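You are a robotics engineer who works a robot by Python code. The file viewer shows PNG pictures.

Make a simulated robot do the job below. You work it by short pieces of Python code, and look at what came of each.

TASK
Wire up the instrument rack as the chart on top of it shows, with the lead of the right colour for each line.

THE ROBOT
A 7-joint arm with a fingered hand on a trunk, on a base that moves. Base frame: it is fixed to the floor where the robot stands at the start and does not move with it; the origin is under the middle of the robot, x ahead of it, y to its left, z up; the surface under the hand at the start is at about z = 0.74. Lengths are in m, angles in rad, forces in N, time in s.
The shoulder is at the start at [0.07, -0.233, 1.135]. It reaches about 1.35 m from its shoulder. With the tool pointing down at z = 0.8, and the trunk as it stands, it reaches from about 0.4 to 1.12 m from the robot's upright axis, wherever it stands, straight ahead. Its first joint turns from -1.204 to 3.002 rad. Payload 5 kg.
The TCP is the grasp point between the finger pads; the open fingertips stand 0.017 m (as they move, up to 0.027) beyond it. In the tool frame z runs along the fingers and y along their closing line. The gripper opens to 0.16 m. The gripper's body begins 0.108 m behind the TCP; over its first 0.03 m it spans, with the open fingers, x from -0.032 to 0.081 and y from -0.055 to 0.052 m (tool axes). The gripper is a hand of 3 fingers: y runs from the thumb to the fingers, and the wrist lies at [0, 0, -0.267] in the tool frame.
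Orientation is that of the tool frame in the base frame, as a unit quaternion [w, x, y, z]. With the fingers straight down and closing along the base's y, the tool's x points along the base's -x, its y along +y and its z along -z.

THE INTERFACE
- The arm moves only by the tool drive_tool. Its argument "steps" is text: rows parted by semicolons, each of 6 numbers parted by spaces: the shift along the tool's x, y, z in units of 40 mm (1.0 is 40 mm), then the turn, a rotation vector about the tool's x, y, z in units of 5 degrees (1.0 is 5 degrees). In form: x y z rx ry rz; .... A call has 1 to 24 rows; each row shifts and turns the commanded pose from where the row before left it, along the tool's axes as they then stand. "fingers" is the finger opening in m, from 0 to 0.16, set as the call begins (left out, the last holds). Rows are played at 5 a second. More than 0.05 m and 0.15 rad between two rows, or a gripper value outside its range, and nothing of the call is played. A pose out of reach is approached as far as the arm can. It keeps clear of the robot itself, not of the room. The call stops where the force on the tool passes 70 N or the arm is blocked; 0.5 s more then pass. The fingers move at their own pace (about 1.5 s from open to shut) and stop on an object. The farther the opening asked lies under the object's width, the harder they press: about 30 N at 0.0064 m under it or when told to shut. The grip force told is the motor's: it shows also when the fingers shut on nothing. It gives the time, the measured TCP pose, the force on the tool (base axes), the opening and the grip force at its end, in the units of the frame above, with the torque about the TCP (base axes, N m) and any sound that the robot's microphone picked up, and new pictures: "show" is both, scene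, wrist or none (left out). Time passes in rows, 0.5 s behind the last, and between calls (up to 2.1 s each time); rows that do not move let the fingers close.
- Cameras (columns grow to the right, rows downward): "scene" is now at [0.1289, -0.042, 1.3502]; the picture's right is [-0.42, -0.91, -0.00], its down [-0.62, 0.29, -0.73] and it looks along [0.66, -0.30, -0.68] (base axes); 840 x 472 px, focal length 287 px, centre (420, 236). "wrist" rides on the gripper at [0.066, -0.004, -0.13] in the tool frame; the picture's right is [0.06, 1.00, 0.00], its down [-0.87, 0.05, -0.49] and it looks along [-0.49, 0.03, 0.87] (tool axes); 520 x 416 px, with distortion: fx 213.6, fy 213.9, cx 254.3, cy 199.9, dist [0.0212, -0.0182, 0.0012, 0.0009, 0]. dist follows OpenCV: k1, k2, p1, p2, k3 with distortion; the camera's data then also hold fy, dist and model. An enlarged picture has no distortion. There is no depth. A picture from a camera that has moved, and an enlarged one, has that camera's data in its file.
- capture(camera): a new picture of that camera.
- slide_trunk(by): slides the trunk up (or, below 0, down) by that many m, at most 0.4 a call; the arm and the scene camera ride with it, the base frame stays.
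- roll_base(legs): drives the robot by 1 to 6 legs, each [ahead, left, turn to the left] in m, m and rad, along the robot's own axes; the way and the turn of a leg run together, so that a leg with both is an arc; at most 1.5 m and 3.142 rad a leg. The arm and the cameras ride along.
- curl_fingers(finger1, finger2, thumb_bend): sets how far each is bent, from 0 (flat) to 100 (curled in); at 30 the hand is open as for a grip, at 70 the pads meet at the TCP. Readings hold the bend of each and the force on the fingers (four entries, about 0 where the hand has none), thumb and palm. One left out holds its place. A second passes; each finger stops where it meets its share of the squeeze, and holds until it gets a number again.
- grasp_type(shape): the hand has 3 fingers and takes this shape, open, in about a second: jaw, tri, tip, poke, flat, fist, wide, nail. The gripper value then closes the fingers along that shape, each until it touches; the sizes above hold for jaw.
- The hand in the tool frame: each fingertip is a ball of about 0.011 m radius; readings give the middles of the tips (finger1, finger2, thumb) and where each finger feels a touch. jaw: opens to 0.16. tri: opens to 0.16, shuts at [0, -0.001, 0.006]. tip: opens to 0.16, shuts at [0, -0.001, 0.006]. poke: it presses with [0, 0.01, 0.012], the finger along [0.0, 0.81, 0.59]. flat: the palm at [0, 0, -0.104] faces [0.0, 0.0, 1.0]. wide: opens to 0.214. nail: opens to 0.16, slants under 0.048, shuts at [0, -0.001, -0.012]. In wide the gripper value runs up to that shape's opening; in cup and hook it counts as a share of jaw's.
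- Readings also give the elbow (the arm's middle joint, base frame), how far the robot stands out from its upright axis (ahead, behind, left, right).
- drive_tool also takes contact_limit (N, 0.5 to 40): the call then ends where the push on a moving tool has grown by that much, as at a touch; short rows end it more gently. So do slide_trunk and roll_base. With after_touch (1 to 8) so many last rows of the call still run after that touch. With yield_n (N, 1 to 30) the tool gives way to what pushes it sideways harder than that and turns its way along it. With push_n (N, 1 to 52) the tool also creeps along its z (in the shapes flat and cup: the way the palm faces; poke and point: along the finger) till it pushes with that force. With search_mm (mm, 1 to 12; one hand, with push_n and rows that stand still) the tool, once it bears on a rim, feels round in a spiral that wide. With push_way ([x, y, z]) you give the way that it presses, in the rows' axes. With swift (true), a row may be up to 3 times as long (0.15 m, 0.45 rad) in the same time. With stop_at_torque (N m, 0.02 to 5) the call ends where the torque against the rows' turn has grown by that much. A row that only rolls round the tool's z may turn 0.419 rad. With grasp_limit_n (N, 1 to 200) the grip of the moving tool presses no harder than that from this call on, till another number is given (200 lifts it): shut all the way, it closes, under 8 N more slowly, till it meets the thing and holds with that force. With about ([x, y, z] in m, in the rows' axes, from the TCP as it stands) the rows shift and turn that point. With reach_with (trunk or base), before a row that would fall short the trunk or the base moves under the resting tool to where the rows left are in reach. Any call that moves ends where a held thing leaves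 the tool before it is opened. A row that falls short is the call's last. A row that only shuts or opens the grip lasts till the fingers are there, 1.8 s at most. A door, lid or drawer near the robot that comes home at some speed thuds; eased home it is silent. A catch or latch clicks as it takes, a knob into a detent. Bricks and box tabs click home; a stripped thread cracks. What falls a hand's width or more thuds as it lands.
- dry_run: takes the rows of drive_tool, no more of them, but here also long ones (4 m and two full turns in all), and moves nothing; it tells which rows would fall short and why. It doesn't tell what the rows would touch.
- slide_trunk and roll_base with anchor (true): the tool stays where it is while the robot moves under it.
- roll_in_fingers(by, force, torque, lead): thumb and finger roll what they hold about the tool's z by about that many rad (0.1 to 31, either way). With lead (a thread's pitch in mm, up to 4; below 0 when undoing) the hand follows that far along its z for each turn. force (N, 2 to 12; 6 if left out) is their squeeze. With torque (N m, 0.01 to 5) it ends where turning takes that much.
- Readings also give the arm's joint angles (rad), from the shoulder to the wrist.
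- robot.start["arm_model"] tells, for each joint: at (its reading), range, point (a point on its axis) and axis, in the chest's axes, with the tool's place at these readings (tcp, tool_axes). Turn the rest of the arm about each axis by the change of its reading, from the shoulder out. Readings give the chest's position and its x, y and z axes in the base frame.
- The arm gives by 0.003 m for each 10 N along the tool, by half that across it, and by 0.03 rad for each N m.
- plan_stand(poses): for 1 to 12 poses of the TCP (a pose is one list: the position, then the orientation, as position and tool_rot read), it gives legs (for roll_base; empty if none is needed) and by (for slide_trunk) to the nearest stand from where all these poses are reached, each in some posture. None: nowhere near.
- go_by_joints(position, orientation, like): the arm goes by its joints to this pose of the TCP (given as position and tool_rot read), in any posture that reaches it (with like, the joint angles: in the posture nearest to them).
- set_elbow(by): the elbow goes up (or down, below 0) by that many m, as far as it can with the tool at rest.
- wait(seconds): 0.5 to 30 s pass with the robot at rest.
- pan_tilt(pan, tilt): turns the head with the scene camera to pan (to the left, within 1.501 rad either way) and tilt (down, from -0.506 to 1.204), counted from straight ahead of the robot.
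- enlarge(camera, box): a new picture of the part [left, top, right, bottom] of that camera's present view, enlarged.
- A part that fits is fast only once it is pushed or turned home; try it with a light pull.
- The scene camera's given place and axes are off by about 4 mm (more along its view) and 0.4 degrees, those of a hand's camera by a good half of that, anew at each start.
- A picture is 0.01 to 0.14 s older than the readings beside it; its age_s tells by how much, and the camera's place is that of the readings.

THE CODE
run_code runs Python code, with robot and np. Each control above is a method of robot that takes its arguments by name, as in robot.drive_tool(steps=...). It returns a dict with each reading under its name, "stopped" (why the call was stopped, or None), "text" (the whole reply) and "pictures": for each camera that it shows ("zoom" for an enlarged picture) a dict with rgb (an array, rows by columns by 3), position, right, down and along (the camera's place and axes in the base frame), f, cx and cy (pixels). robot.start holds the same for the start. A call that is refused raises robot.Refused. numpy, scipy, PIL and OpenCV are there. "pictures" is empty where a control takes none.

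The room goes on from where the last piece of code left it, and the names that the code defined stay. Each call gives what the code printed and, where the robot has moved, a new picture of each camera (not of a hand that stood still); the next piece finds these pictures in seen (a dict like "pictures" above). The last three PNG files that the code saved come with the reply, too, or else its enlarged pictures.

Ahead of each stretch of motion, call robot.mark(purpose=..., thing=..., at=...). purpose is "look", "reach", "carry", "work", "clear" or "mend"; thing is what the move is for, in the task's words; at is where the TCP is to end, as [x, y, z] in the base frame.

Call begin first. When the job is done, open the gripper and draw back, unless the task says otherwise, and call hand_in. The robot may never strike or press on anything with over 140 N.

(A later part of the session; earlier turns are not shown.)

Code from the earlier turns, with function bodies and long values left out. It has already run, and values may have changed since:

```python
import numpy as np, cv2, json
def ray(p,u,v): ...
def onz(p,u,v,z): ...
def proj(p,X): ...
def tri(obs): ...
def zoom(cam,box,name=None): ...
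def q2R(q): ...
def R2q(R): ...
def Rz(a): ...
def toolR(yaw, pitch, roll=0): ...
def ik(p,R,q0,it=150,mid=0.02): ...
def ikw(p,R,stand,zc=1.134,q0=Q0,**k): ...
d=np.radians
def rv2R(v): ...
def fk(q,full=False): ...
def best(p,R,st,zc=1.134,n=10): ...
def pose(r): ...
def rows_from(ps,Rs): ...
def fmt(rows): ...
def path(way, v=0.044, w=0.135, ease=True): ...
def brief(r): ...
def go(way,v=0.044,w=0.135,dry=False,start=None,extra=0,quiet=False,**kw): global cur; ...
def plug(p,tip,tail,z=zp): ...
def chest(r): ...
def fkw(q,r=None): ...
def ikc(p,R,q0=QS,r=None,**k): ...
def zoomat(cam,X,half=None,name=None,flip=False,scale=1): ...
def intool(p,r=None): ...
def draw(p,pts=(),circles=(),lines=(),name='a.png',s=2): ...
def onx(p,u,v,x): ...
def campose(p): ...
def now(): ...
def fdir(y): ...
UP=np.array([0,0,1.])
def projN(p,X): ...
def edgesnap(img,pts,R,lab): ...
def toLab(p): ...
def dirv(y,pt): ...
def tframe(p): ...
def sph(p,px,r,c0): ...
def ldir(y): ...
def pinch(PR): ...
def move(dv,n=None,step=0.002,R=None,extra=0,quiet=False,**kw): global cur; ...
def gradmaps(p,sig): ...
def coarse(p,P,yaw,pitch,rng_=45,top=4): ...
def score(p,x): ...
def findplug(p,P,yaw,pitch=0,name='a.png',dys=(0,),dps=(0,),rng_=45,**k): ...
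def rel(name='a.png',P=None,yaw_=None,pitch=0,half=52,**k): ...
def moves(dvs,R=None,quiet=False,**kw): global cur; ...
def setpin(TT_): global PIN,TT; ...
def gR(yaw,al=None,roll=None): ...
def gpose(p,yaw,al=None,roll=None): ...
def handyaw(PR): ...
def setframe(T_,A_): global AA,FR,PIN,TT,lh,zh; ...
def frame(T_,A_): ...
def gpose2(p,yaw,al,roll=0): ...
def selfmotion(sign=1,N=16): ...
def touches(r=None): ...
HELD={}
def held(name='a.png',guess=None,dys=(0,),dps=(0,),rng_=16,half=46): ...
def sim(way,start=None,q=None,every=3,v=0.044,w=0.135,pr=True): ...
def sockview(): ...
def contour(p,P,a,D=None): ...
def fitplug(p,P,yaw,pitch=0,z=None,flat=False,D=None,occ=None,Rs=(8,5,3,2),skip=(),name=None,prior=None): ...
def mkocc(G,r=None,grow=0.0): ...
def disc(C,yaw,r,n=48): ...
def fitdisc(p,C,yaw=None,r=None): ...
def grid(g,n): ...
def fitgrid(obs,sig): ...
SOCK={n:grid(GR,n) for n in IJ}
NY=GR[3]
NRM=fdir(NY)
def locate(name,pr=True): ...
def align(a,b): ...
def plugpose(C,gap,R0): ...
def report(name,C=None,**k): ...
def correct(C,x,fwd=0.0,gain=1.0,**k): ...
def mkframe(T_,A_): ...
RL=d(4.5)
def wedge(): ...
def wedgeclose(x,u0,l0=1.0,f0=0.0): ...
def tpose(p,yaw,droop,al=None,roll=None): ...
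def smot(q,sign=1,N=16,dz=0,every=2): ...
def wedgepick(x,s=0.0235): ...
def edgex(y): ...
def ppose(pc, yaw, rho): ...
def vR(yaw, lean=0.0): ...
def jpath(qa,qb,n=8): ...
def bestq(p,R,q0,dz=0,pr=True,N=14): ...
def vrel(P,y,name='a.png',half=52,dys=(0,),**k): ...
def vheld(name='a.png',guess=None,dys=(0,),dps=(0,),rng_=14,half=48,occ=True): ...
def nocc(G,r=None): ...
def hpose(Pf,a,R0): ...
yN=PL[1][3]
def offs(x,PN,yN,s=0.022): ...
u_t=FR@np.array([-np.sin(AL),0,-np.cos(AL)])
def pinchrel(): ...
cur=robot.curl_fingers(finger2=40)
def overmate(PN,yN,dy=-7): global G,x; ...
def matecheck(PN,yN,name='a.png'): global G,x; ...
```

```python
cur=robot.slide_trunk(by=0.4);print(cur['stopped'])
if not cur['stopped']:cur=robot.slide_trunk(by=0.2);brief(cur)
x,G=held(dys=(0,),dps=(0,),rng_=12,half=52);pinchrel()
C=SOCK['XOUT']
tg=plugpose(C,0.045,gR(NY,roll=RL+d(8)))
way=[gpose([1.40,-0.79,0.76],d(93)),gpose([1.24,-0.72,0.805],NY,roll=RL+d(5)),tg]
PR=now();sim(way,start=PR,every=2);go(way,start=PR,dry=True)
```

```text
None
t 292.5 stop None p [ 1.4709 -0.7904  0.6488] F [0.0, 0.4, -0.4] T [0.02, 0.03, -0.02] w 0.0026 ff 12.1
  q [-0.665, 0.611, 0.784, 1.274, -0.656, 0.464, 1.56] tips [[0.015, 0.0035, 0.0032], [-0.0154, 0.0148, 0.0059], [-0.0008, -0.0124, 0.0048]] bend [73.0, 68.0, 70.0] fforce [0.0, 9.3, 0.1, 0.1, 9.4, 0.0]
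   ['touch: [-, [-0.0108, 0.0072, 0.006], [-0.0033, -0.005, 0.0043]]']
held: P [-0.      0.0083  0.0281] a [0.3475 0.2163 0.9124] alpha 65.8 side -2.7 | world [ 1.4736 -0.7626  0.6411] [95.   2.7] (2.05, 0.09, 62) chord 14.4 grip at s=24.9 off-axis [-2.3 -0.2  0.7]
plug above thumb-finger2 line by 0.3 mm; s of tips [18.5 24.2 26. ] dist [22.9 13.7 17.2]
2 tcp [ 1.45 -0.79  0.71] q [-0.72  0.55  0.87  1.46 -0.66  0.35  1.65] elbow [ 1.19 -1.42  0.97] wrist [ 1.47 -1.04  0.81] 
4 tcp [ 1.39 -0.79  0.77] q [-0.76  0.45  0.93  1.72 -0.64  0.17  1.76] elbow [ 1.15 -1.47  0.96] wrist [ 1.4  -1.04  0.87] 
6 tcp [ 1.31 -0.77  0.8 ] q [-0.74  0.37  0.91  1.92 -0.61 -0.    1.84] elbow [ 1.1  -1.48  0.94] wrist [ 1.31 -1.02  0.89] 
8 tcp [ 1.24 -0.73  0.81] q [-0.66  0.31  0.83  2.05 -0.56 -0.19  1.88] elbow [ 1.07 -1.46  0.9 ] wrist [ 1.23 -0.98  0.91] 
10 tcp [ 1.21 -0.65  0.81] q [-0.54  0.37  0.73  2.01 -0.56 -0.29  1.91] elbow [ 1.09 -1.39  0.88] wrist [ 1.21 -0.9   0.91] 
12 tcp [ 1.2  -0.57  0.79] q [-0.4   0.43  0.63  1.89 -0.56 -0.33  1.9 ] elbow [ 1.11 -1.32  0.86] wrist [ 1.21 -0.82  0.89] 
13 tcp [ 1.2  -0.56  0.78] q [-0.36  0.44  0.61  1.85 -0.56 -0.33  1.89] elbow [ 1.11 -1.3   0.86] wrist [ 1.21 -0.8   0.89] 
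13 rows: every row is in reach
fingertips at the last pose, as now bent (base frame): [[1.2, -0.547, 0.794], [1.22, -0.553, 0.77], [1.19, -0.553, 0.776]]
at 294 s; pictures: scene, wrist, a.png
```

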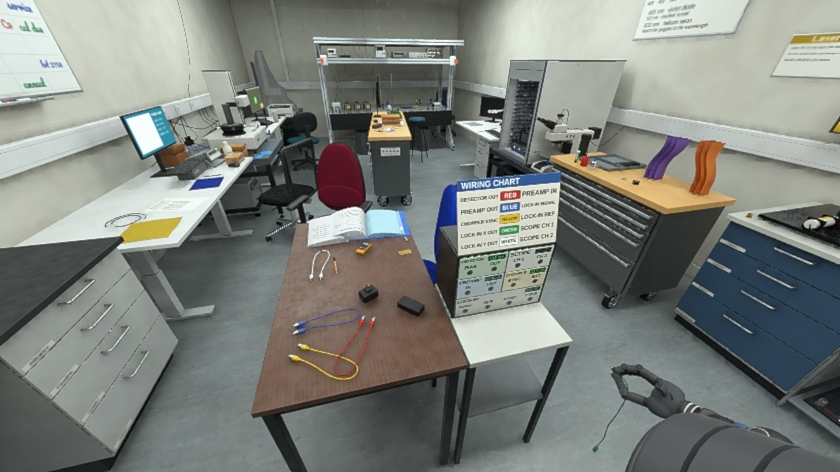

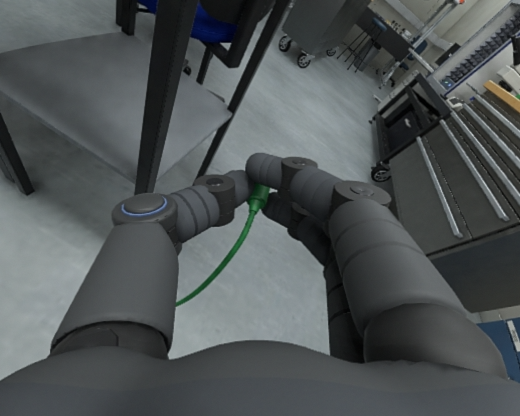

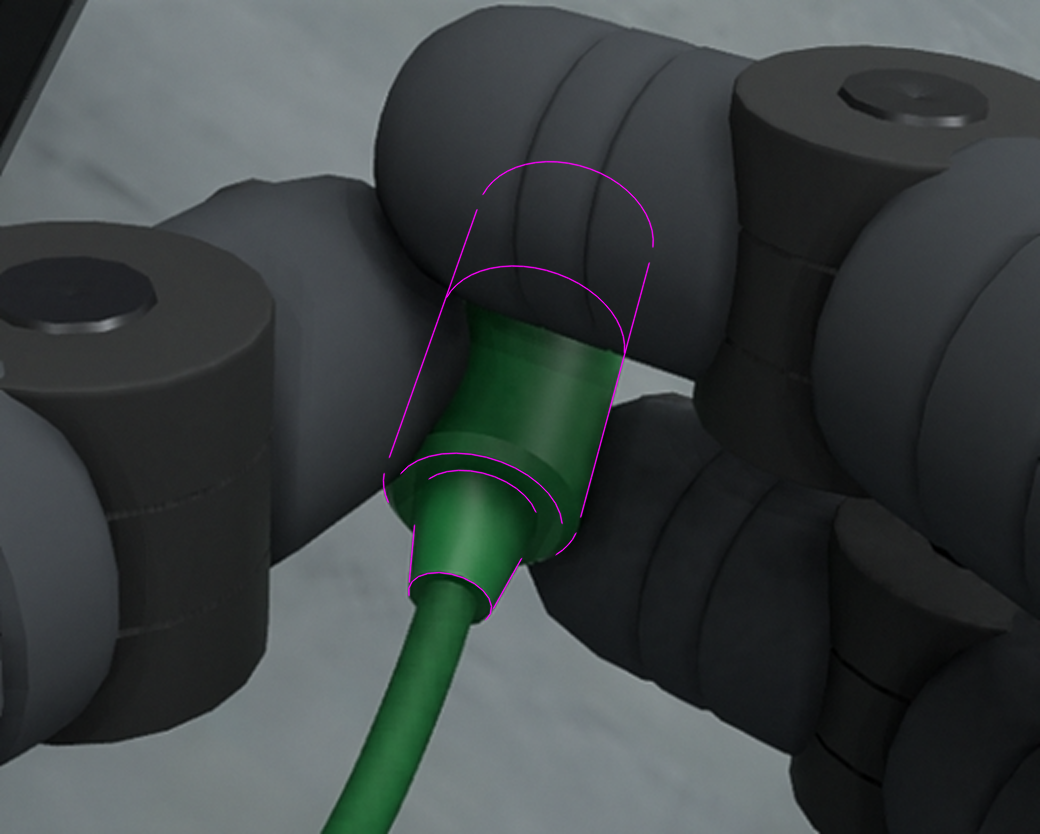

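```python
tg=plugpose(C,0.030,gR(NY,roll=RL+d(8)))
way=[gpose([1.40,-0.79,0.76],d(93)),gpose([1.24,-0.72,0.805],NY,roll=RL+d(5)),tg]
go(way,start=now(),v=0.036,extra=1)
USED=set()
C,x,G=report('XOUT',half=52,rng_=12);pinchrel()
Z=zoomat('scene',C-NRM*0.05,half=70,name='b.png')
```

```text
t 299.4 stop None p [ 1.2032 -0.5408  0.7803] F [-0.3, 0.5, 0.2] T [0.02, 0.02, 0.01] w 0.0029 ff 11.8
  q [-0.342, 0.445, 0.6, 1.84, -0.564, -0.333, 1.888] tips [[0.015, 0.0035, 0.0032], [-0.0154, 0.0148, 0.0059], [-0.0008, -0.0124, 0.0048]] bend [73.0, 68.0, 70.0] fforce [0.0, 9.2, 0.1, 0.0, 9.4, 0.0]
   ['touch: [-, [-0.0111, 0.0083, 0.0063], [-0.002, -0.0045, 0.0038]]', "joints allow a turn about the tool's z of: [1.571, -5.585]"]
  err [ 0.0017 -0.      0.0005] [0.26 0.18 0.11]
sockets seen ['SYNC', 'EXT', 'SIGNAL', 'REF'] shift mm [ 0.2  0.1 -0.7] worst 2.0
held: P [-0.0002  0.0079  0.0282] a [0.3387 0.2108 0.917 ] alpha 66.5 side -2.7 | world [ 1.2086 -0.5141  0.7712] [86.3 -0.4] (2.41, 0.21, 65) chord 15.9 grip at s=24.7 off-axis [-1.4  0.1  1.8]
pin tip rel socket: in -21.4 left 0.1 up 1.0 mm; yaw err 0.1 pitch -0.4
plug above thumb-finger2 line by 0.2 mm; s of tips [18.7 24.1 25.9] dist [23.  13.9 16.9]
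at 302 s; pictures: scene, wrist, a.png, b.png
```

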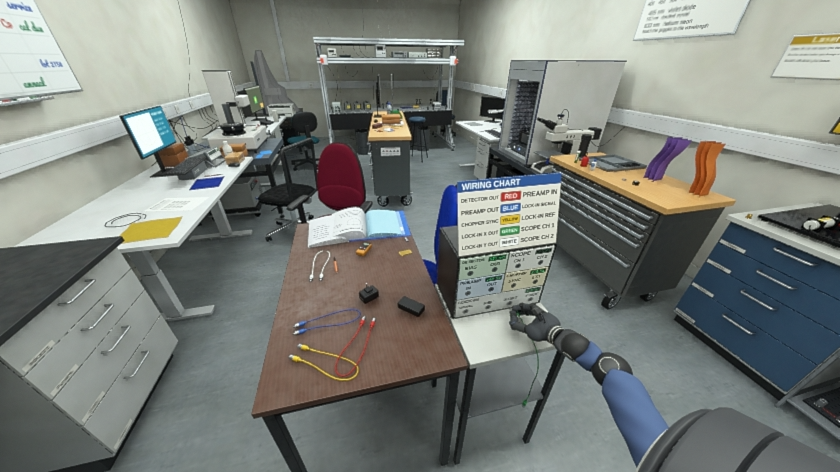

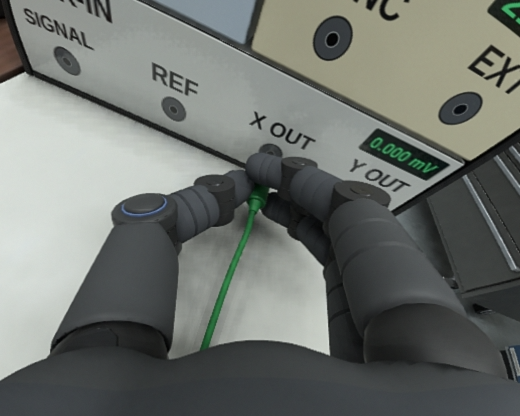

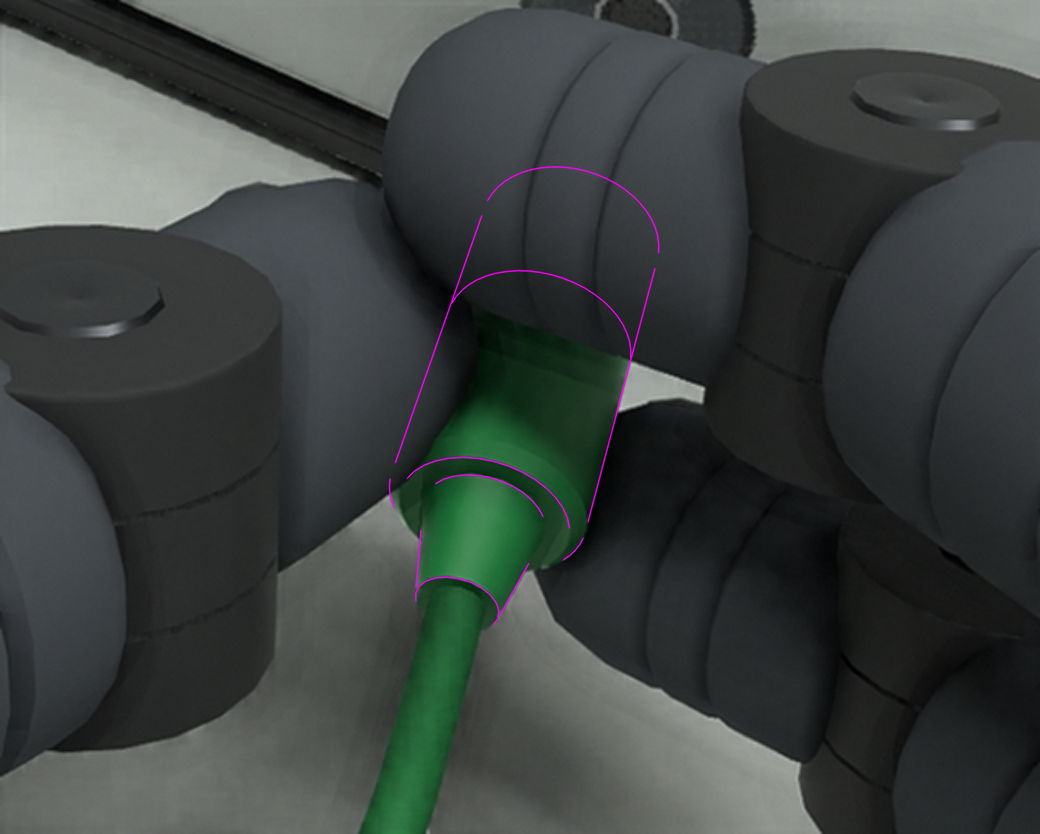

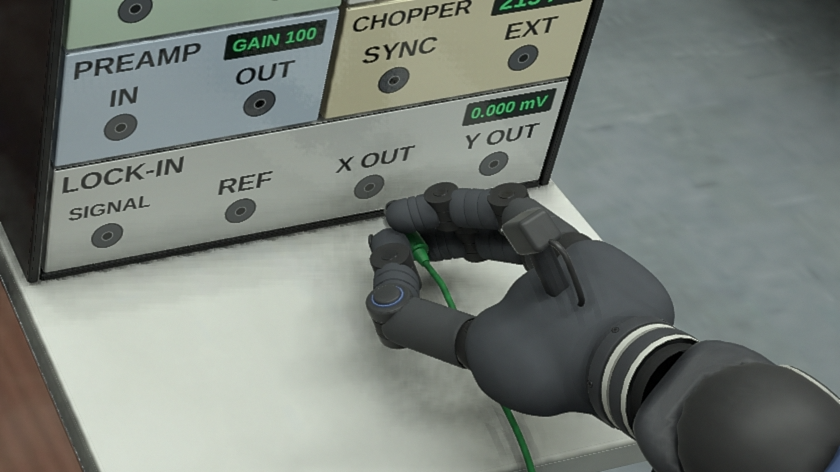

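```python
robot.mark(purpose='work',thing='green plug into LOCK-IN X OUT',at=list(np.array(cur['position'])+NRM*0.03))
v=C-(x[:3]+dirv(*x[3:])*0.009);v-=NRM*(v@NRM)
move(v+NRM*0.017,n=3,extra=1,fingers=0,grasp_limit_n=20)
C,x,G=report('XOUT',half=52,rng_=12);pinchrel()
Z=zoomat('scene',C-NRM*0.05,half=70,name='b.png')
```

```text
t 303.6 stop None p [ 1.2045 -0.5238  0.78  ] F [-0.2, -0.1, 0.0] T [0.02, -0.03, -0.03] w 0.0027 ff 20.2
  q [-0.311, 0.456, 0.583, 1.812, -0.56, -0.339, 1.881] tips [[0.0152, 0.0001, 0.0025], [-0.0154, 0.0148, 0.0059], [0.001, -0.012, 0.0041]] bend [74.0, 68.0, 69.0] fforce [0.1, 14.0, 0.0, 0.0, 16.2, 0.0]
   ['touch: [-, [-0.0113, 0.0082, 0.0059], [-0.002, -0.0042, 0.004]]', "joints allow a turn about the tool's z of: [1.571, -5.585]"]
sockets seen ['SYNC', 'EXT', 'SIGNAL', 'REF'] shift mm [-0.2  0.4 -0.5] worst 1.0
held: P [0.0001 0.008  0.0278] a [0.3535 0.2009 0.9136] alpha 66.0 side -1.8 | world [ 1.2097 -0.4969  0.7706] [87.2  0.2] (2.31, 0.1, 62) chord 15.6 grip at s=24.4 off-axis [-1.6  0.1  1.5]
pin tip rel socket: in -4.5 left -0.2 up 0.2 mm; yaw err 0.9 pitch 0.2
plug above thumb-finger2 line by -0.4 mm; s of tips [19.3 24.1 25.3] dist [23.5 13.6 17.8]
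at 304 s; pictures: scene, wrist, a.png, b.png
```

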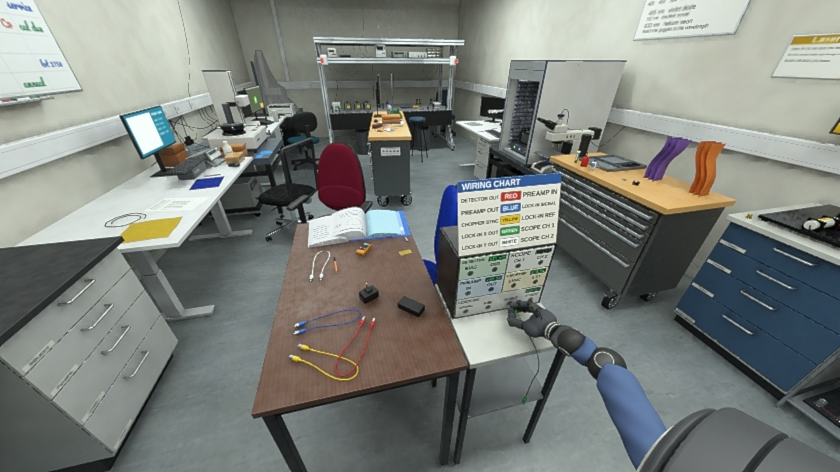

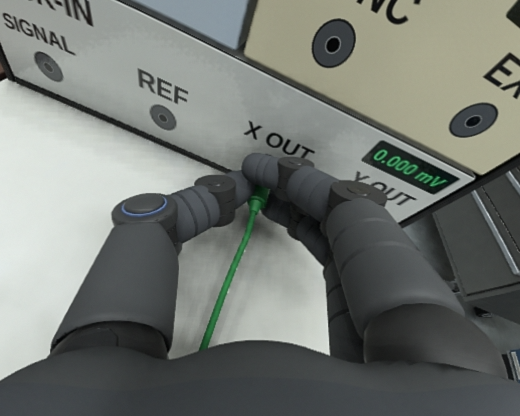

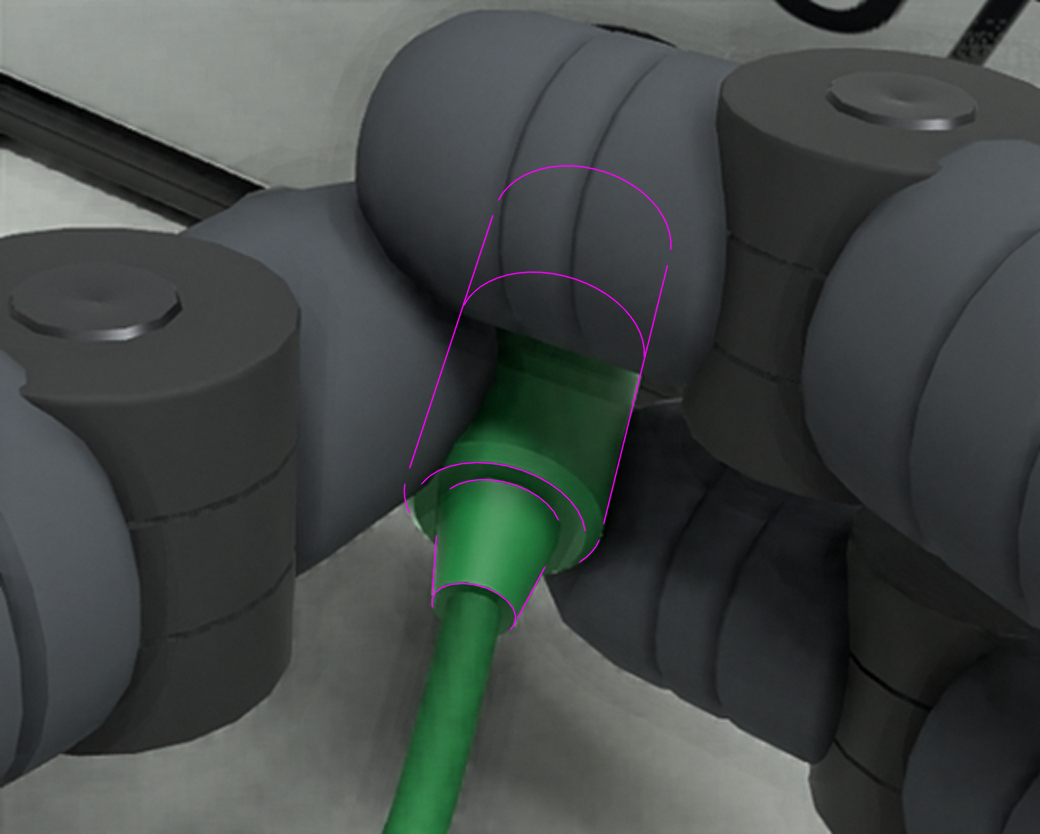

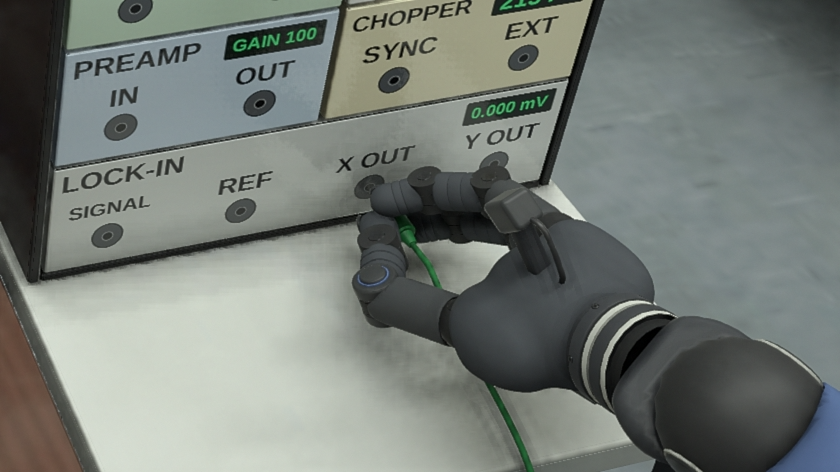

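```python
move(NRM*0.009,step=0.001,contact_limit=5)
C,x,G=report('XOUT',C=C,half=52,rng_=12);pinchrel()
```

```text
t 306.0 stop None p [ 1.2051 -0.5162  0.7791] F [-0.4, -2.7, -0.5] T [-0.02, -0.01, -0.01] w 0.0022 ff 20.1
  q [-0.297, 0.459, 0.576, 1.799, -0.559, -0.342, 1.878] tips [[0.0152, 0.0001, 0.0025], [-0.0147, 0.0116, 0.005], [0.0002, -0.0111, 0.0041]] bend [74.0, 70.0, 70.0] fforce [0.1, 12.2, 0.1, 0.0, 15.3, 0.0]
   ['touch: [-, [-0.0116, 0.0067, 0.005], [-0.0015, -0.005, 0.0043]]', "joints allow a turn about the tool's z of: [1.571, -5.585]"]
held: P [-0.0001  0.0075  0.0258] a [0.353  0.2363 0.9053] alpha 64.9 side -3.5 | world [ 1.2108 -0.4921  0.7717] [85.1  1. ] (2.02, 0.06, 53) chord 15.5 grip at s=23.0 off-axis [-1.7  0.1  1.3]
pin tip rel socket: in 0.4 left -1.2 up 1.5 mm; yaw err -1.1 pitch 1.0
plug above thumb-finger2 line by 0.0 mm; s of tips [17.4 23.  23.9] dist [23.  11.5 15.7]
at 306 s; pictures: scene, wrist, a.png
```

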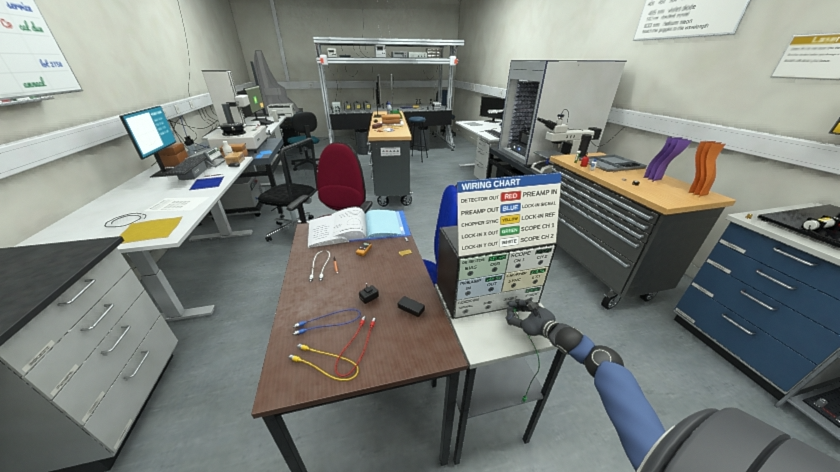

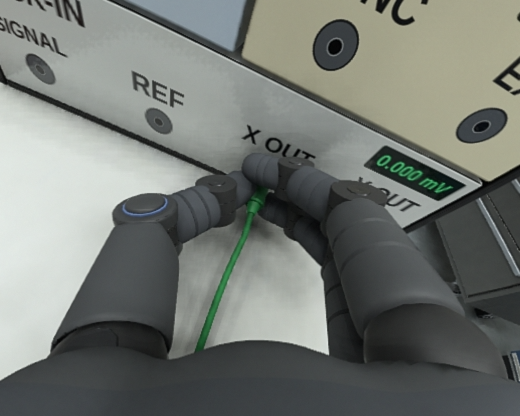

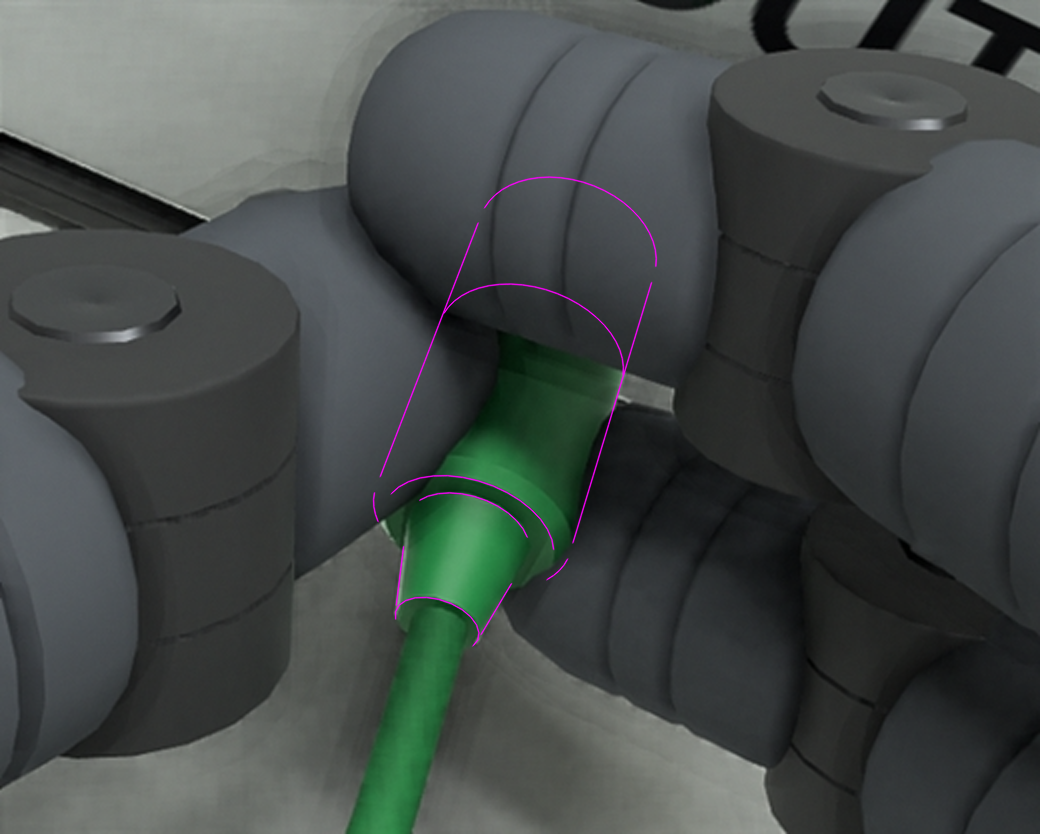

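```python
cur=robot.wait(seconds=1.0);brief(cur)
C,x,G=report('XOUT',C=C,half=52,rng_=12);pinchrel()
Z=zoomat('scene',C-NRM*0.03,half=70,name='b.png',scale=2)
```

```text
t 307.0 stop None p [ 1.2052 -0.5162  0.7791] F [-0.6, -2.5, 0.3] T [0.02, 0.03, 0.02] w 0.0022 ff 20.1
  q [-0.297, 0.459, 0.576, 1.799, -0.559, -0.34, 1.878] tips [[0.0152, 0.0001, 0.0025], [-0.0147, 0.0116, 0.005], [0.0002, -0.0111, 0.0041]] bend [74.0, 70.0, 70.0] fforce [0.0, 12.2, 0.1, 0.0, 15.6, 0.0]
   ['mean force: [-0.33, -2.22, 0.22]', 'touch: [-, [-0.0125, 0.0072, 0.0051], [-0.002, -0.0043, 0.0036]]']
held: P [-0.0001  0.0075  0.0261] a [0.3584 0.2345 0.9036] alpha 64.6 side -3.3 | world [ 1.2108 -0.4919  0.7717] [85.3  1.3] (2.01, 0.04, 53) chord 15.6 grip at s=23.6 off-axis [-0.9  0.   1.2]
pin tip rel socket: in 0.6 left -1.2 up 1.5 mm; yaw err -0.9 pitch 1.3
plug above thumb-finger2 line by -0.2 mm; s of tips [17.5 23.3 24.1] dist [23.2 11.4 15.7]
at 307 s; pictures: scene, wrist, a.png, b.png
```

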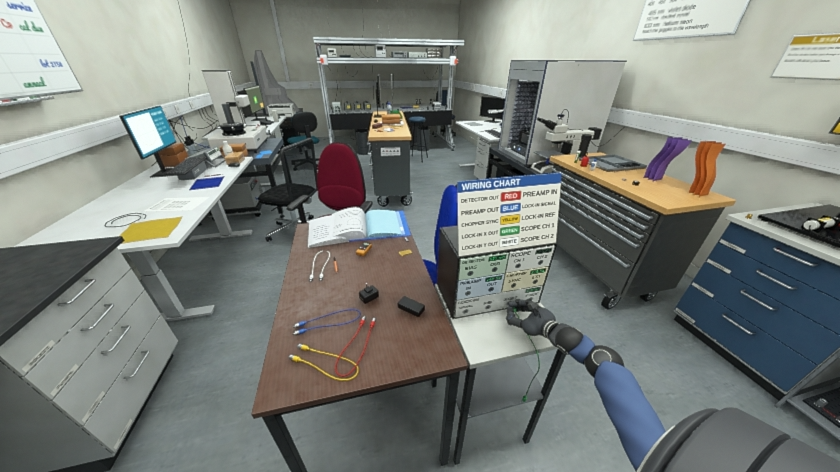

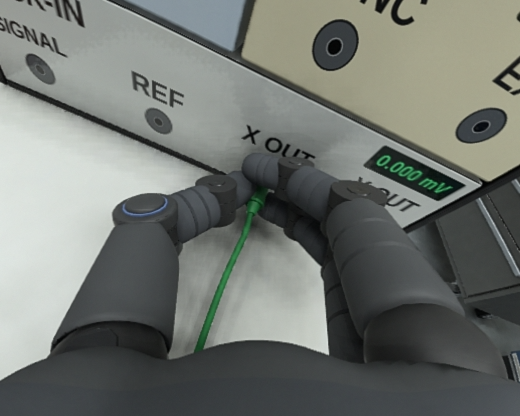

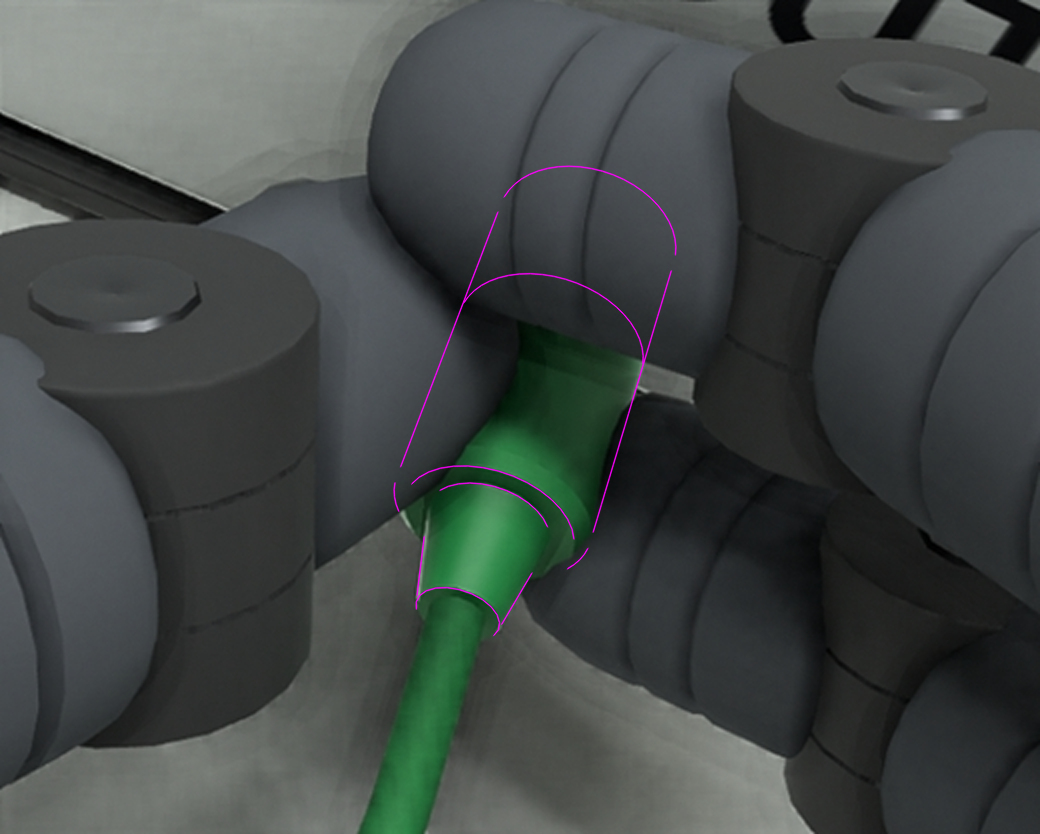

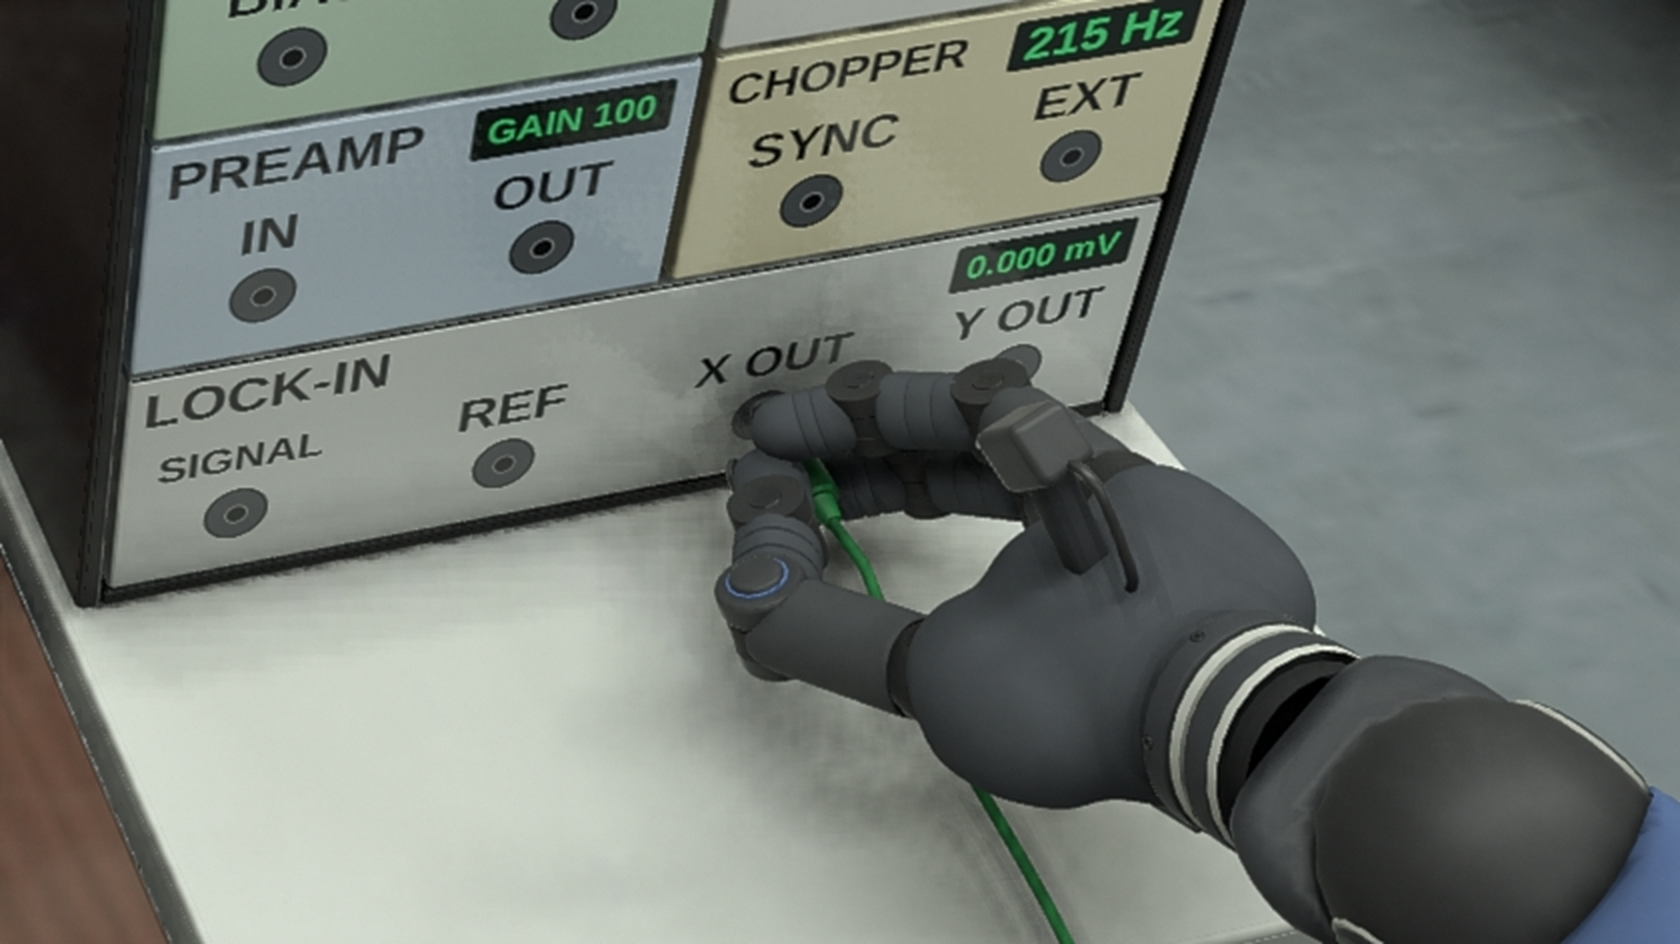

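```python
move(NRM*0.005,step=0.001,contact_limit=8)
C,x,G=report('XOUT',C=C,half=52,rng_=14);pinchrel()
```

```text
t 308.3 stop None p [ 1.2061 -0.5122  0.7796] F [-1.9, -8.6, -0.8] T [-0.07, 0.02, 0.05] w 0.0021 ff 19.5
  q [-0.295, 0.473, 0.565, 1.792, -0.55, -0.34, 1.888] tips [[0.0152, 0.0001, 0.0025], [-0.0147, 0.0116, 0.005], [0.0002, -0.0111, 0.0041]] bend [74.0, 70.0, 70.0] fforce [0.0, 14.0, 0.0, 0.0, 18.4, 0.0]
   ['touch: [-, [-0.0123, 0.0068, 0.005], [-0.0023, -0.0043, 0.0038]]', "joints allow a turn about the tool's z of: [1.745, -5.585]"]
held: P [-0.0003  0.0064  0.0254] a [0.3583 0.201  0.9117] alpha 65.7 side -1.7 | world [ 1.209  -0.4881  0.7712] [87.2  0.4] (2.07, 0.03, 55) chord 15.0 grip at s=22.7 off-axis [-0.9  0.   0.9]
pin tip rel socket: in 4.3 left 1.1 up 0.9 mm; yaw err 1.0 pitch 0.4
plug above thumb-finger2 line by -0.1 mm; s of tips [16.6 22.7 22.8] dist [23.  11.6 15.6]
at 308 s; pictures: scene, wrist, a.png
```

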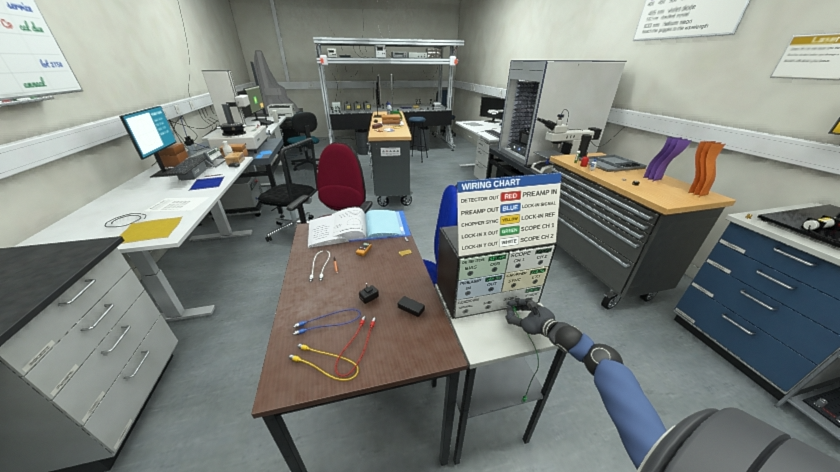

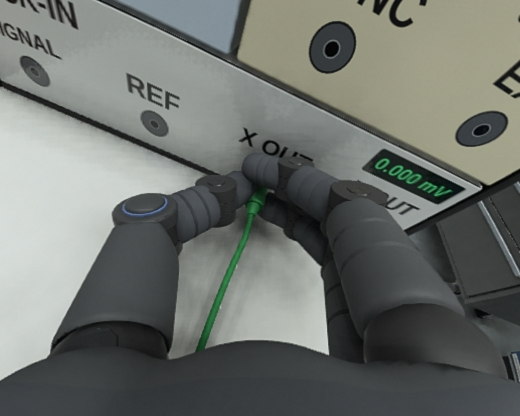

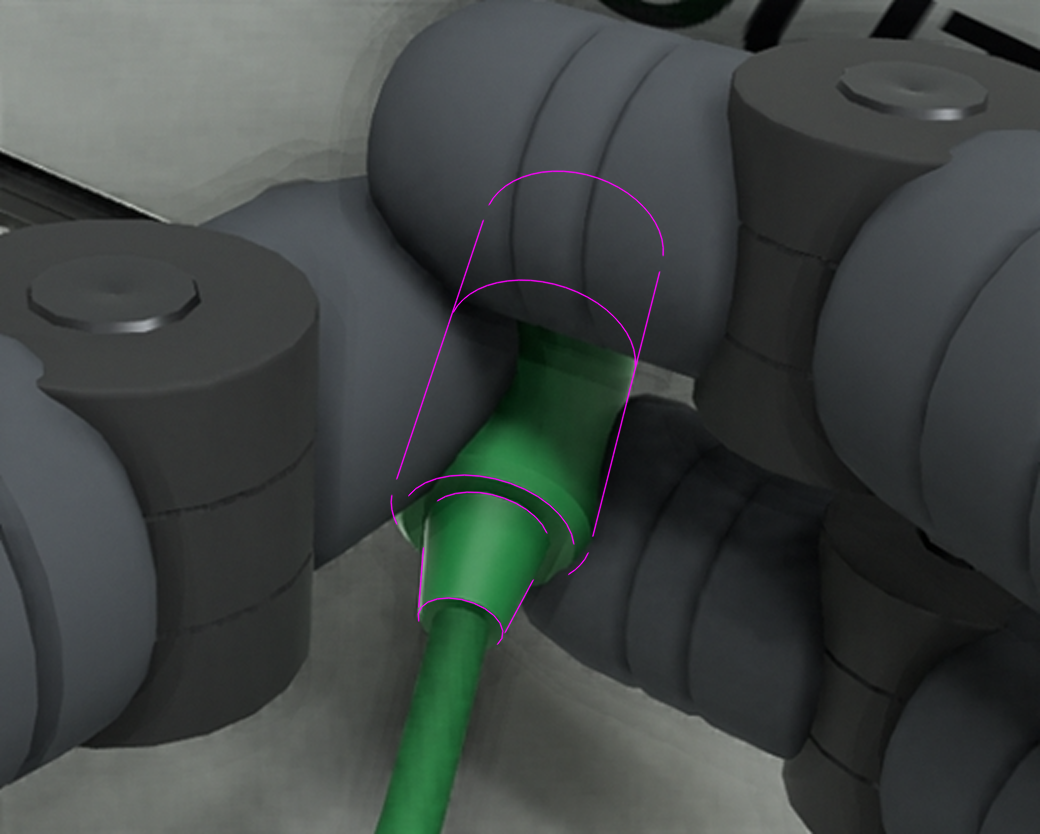

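```python
move(NRM*0.006,step=0.001,contact_limit=9)
C,x,G=report('XOUT',C=C,half=52,rng_=14);pinchrel()
```

```text
t 310.0 stop None p [ 1.2053 -0.5072  0.7793] F [-1.4, -8.5, -0.6] T [-0.07, 0.02, 0.0] w 0.0009 ff 20.2
  q [-0.284, 0.475, 0.56, 1.785, -0.55, -0.344, 1.887] tips [[0.0145, 0.0, 0.0028], [-0.0147, 0.0116, 0.005], [0.0002, -0.0111, 0.0041]] bend [74.0, 70.0, 70.0] fforce [0.0, 15.0, 0.0, 0.0, 18.5, 0.0]
   ['touch: [-, [-0.0123, 0.0083, 0.0053], [-0.0027, -0.004, 0.0044]]', "joints allow a turn about the tool's z of: [1.745, -5.585]", 'heard: snap']
held: P [-0.0004  0.0063  0.0251] a [0.3695 0.2021 0.907 ] alpha 65.1 side -1.4 | world [ 1.2109 -0.4837  0.7725] [87.3  1.2] (2.19, 0.14, 56) chord 15.6 grip at s=21.8 off-axis [ 0.  -0.   1.1]
pin tip rel socket: in 8.8 left -0.5 up 2.3 mm; yaw err 1.1 pitch 1.2
plug above thumb-finger2 line by -0.4 mm; s of tips [16.  22.4 22.3] dist [22.4 11.6 15.6]
at 310 s; pictures: scene, wrist, a.png
```

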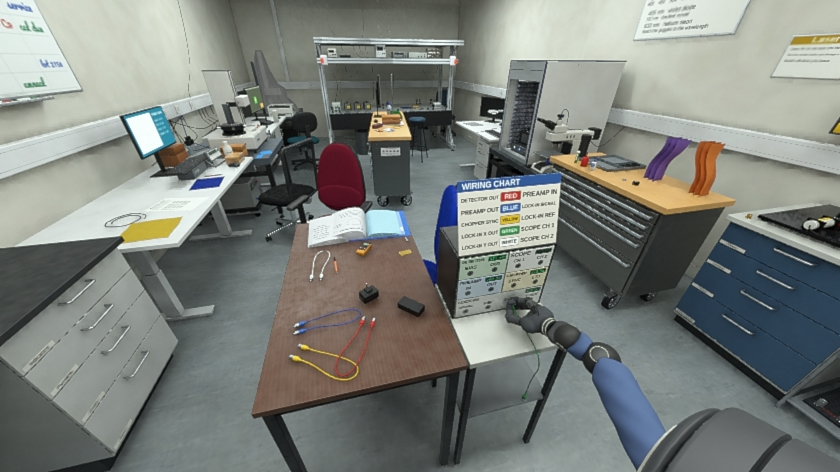

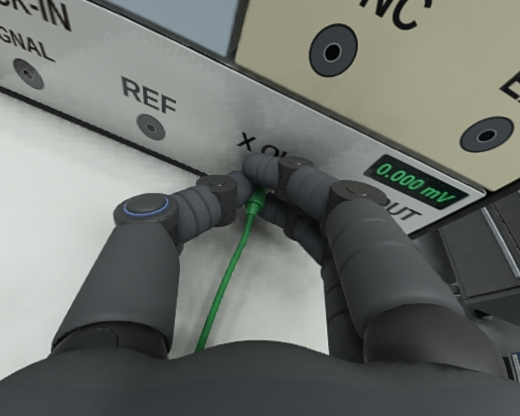

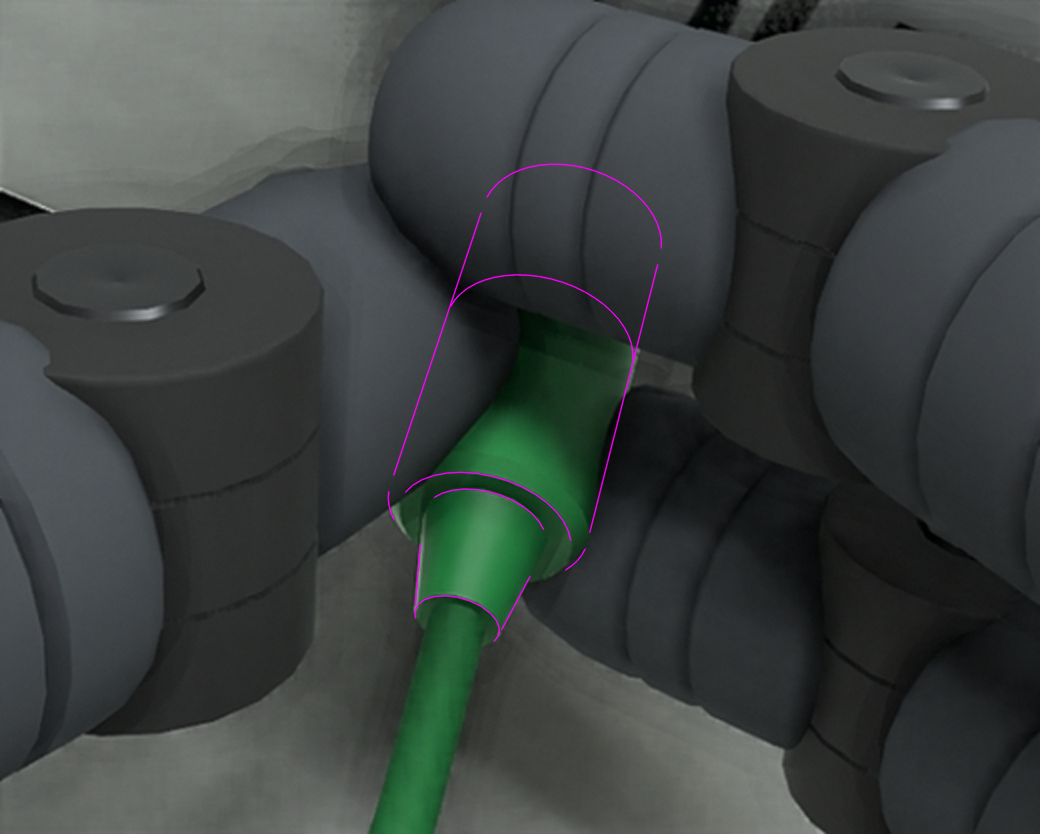

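```python
move(-NRM*0.0024,step=0.0008,extra=2)
C,x,G=report('XOUT',C=C,half=52,rng_=14,name=None)
```

```text
t 311.7 stop None p [ 1.205  -0.5075  0.7793] F [-0.7, -4.7, -0.4] T [-0.03, 0.04, -0.03] w 0.0008 ff 19.9
  q [-0.286, 0.473, 0.56, 1.787, -0.548, -0.342, 1.885] tips [[0.0145, 0.0, 0.0028], [-0.0147, 0.0116, 0.005], [0.0002, -0.0111, 0.0041]] bend [74.0, 70.0, 70.0] fforce [0.1, 13.8, 0.1, 0.0, 17.9, 0.0]
   ['mean force: [-0.84, -4.58, -0.39]', 'touch: [-, [-0.0122, 0.007, 0.0052], [-0.0015, -0.0037, 0.0039]]', "joints allow a turn about the tool's z of: [1.745, -5.585]"]
Traceback (most recent call last):
  File "code165", line 3, in <module>
    C,x,G=report('XOUT',C=C,half=52,rng_=14,name=None)
          ~~~~~~^^^^^^^^^^^^^^^^^^^^^^^^^^^^^^^^^^^^^^
TypeError: report() got multiple values for argument 'name'
at 312 s; pictures: scene, wrist
```

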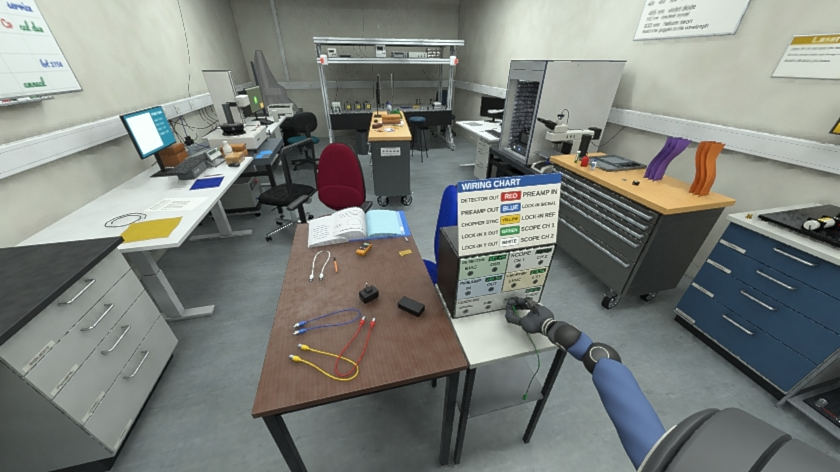

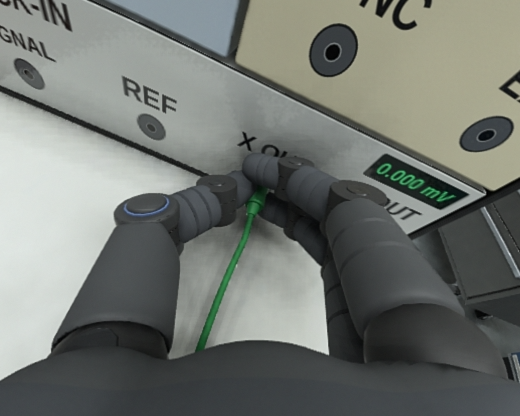

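```python
move(-NRM*0.0046,step=0.0015,extra=2)
C,x,G=report('XOUT',C=C,half=52,rng_=14)
```

```text
t 313.0 stop None p [ 1.2063 -0.5099  0.7794] F [1.2, 6.2, 0.4] T [0.06, 0.01, -0.01] w 0.0012 ff 19.3
  q [-0.291, 0.471, 0.564, 1.791, -0.546, -0.339, 1.883] tips [[0.0145, 0.0, 0.0028], [-0.0154, 0.0118, 0.0063], [-0.0003, -0.0094, 0.0034]] bend [74.0, 70.0, 70.0] fforce [0.1, 10.9, 0.0, 0.0, 14.1, 0.0]
   ['mean force: [0.55, 6.22, -0.23]', 'touch: [-, [-0.0118, 0.006, 0.0049], [-0.0008, -0.0043, 0.0035]]', "joints allow a turn about the tool's z of: [1.745, -5.585]"]
held: P [-0.0117  0.007   0.0357] a [0.1847 0.1876 0.9647] alpha 75.2 side -6.1 | world [ 1.2134 -0.4794  0.7576] [84.9 -9.5] (2.05, 0.23, 45) chord 15.1 grip at s=30.6 off-axis [-3.8  2.1 10.4]
pin tip rel socket: in 13.2 left -3.1 up -14.3 mm; yaw err -1.3 pitch -9.5
at 313 s; pictures: scene, wrist, a.png
```

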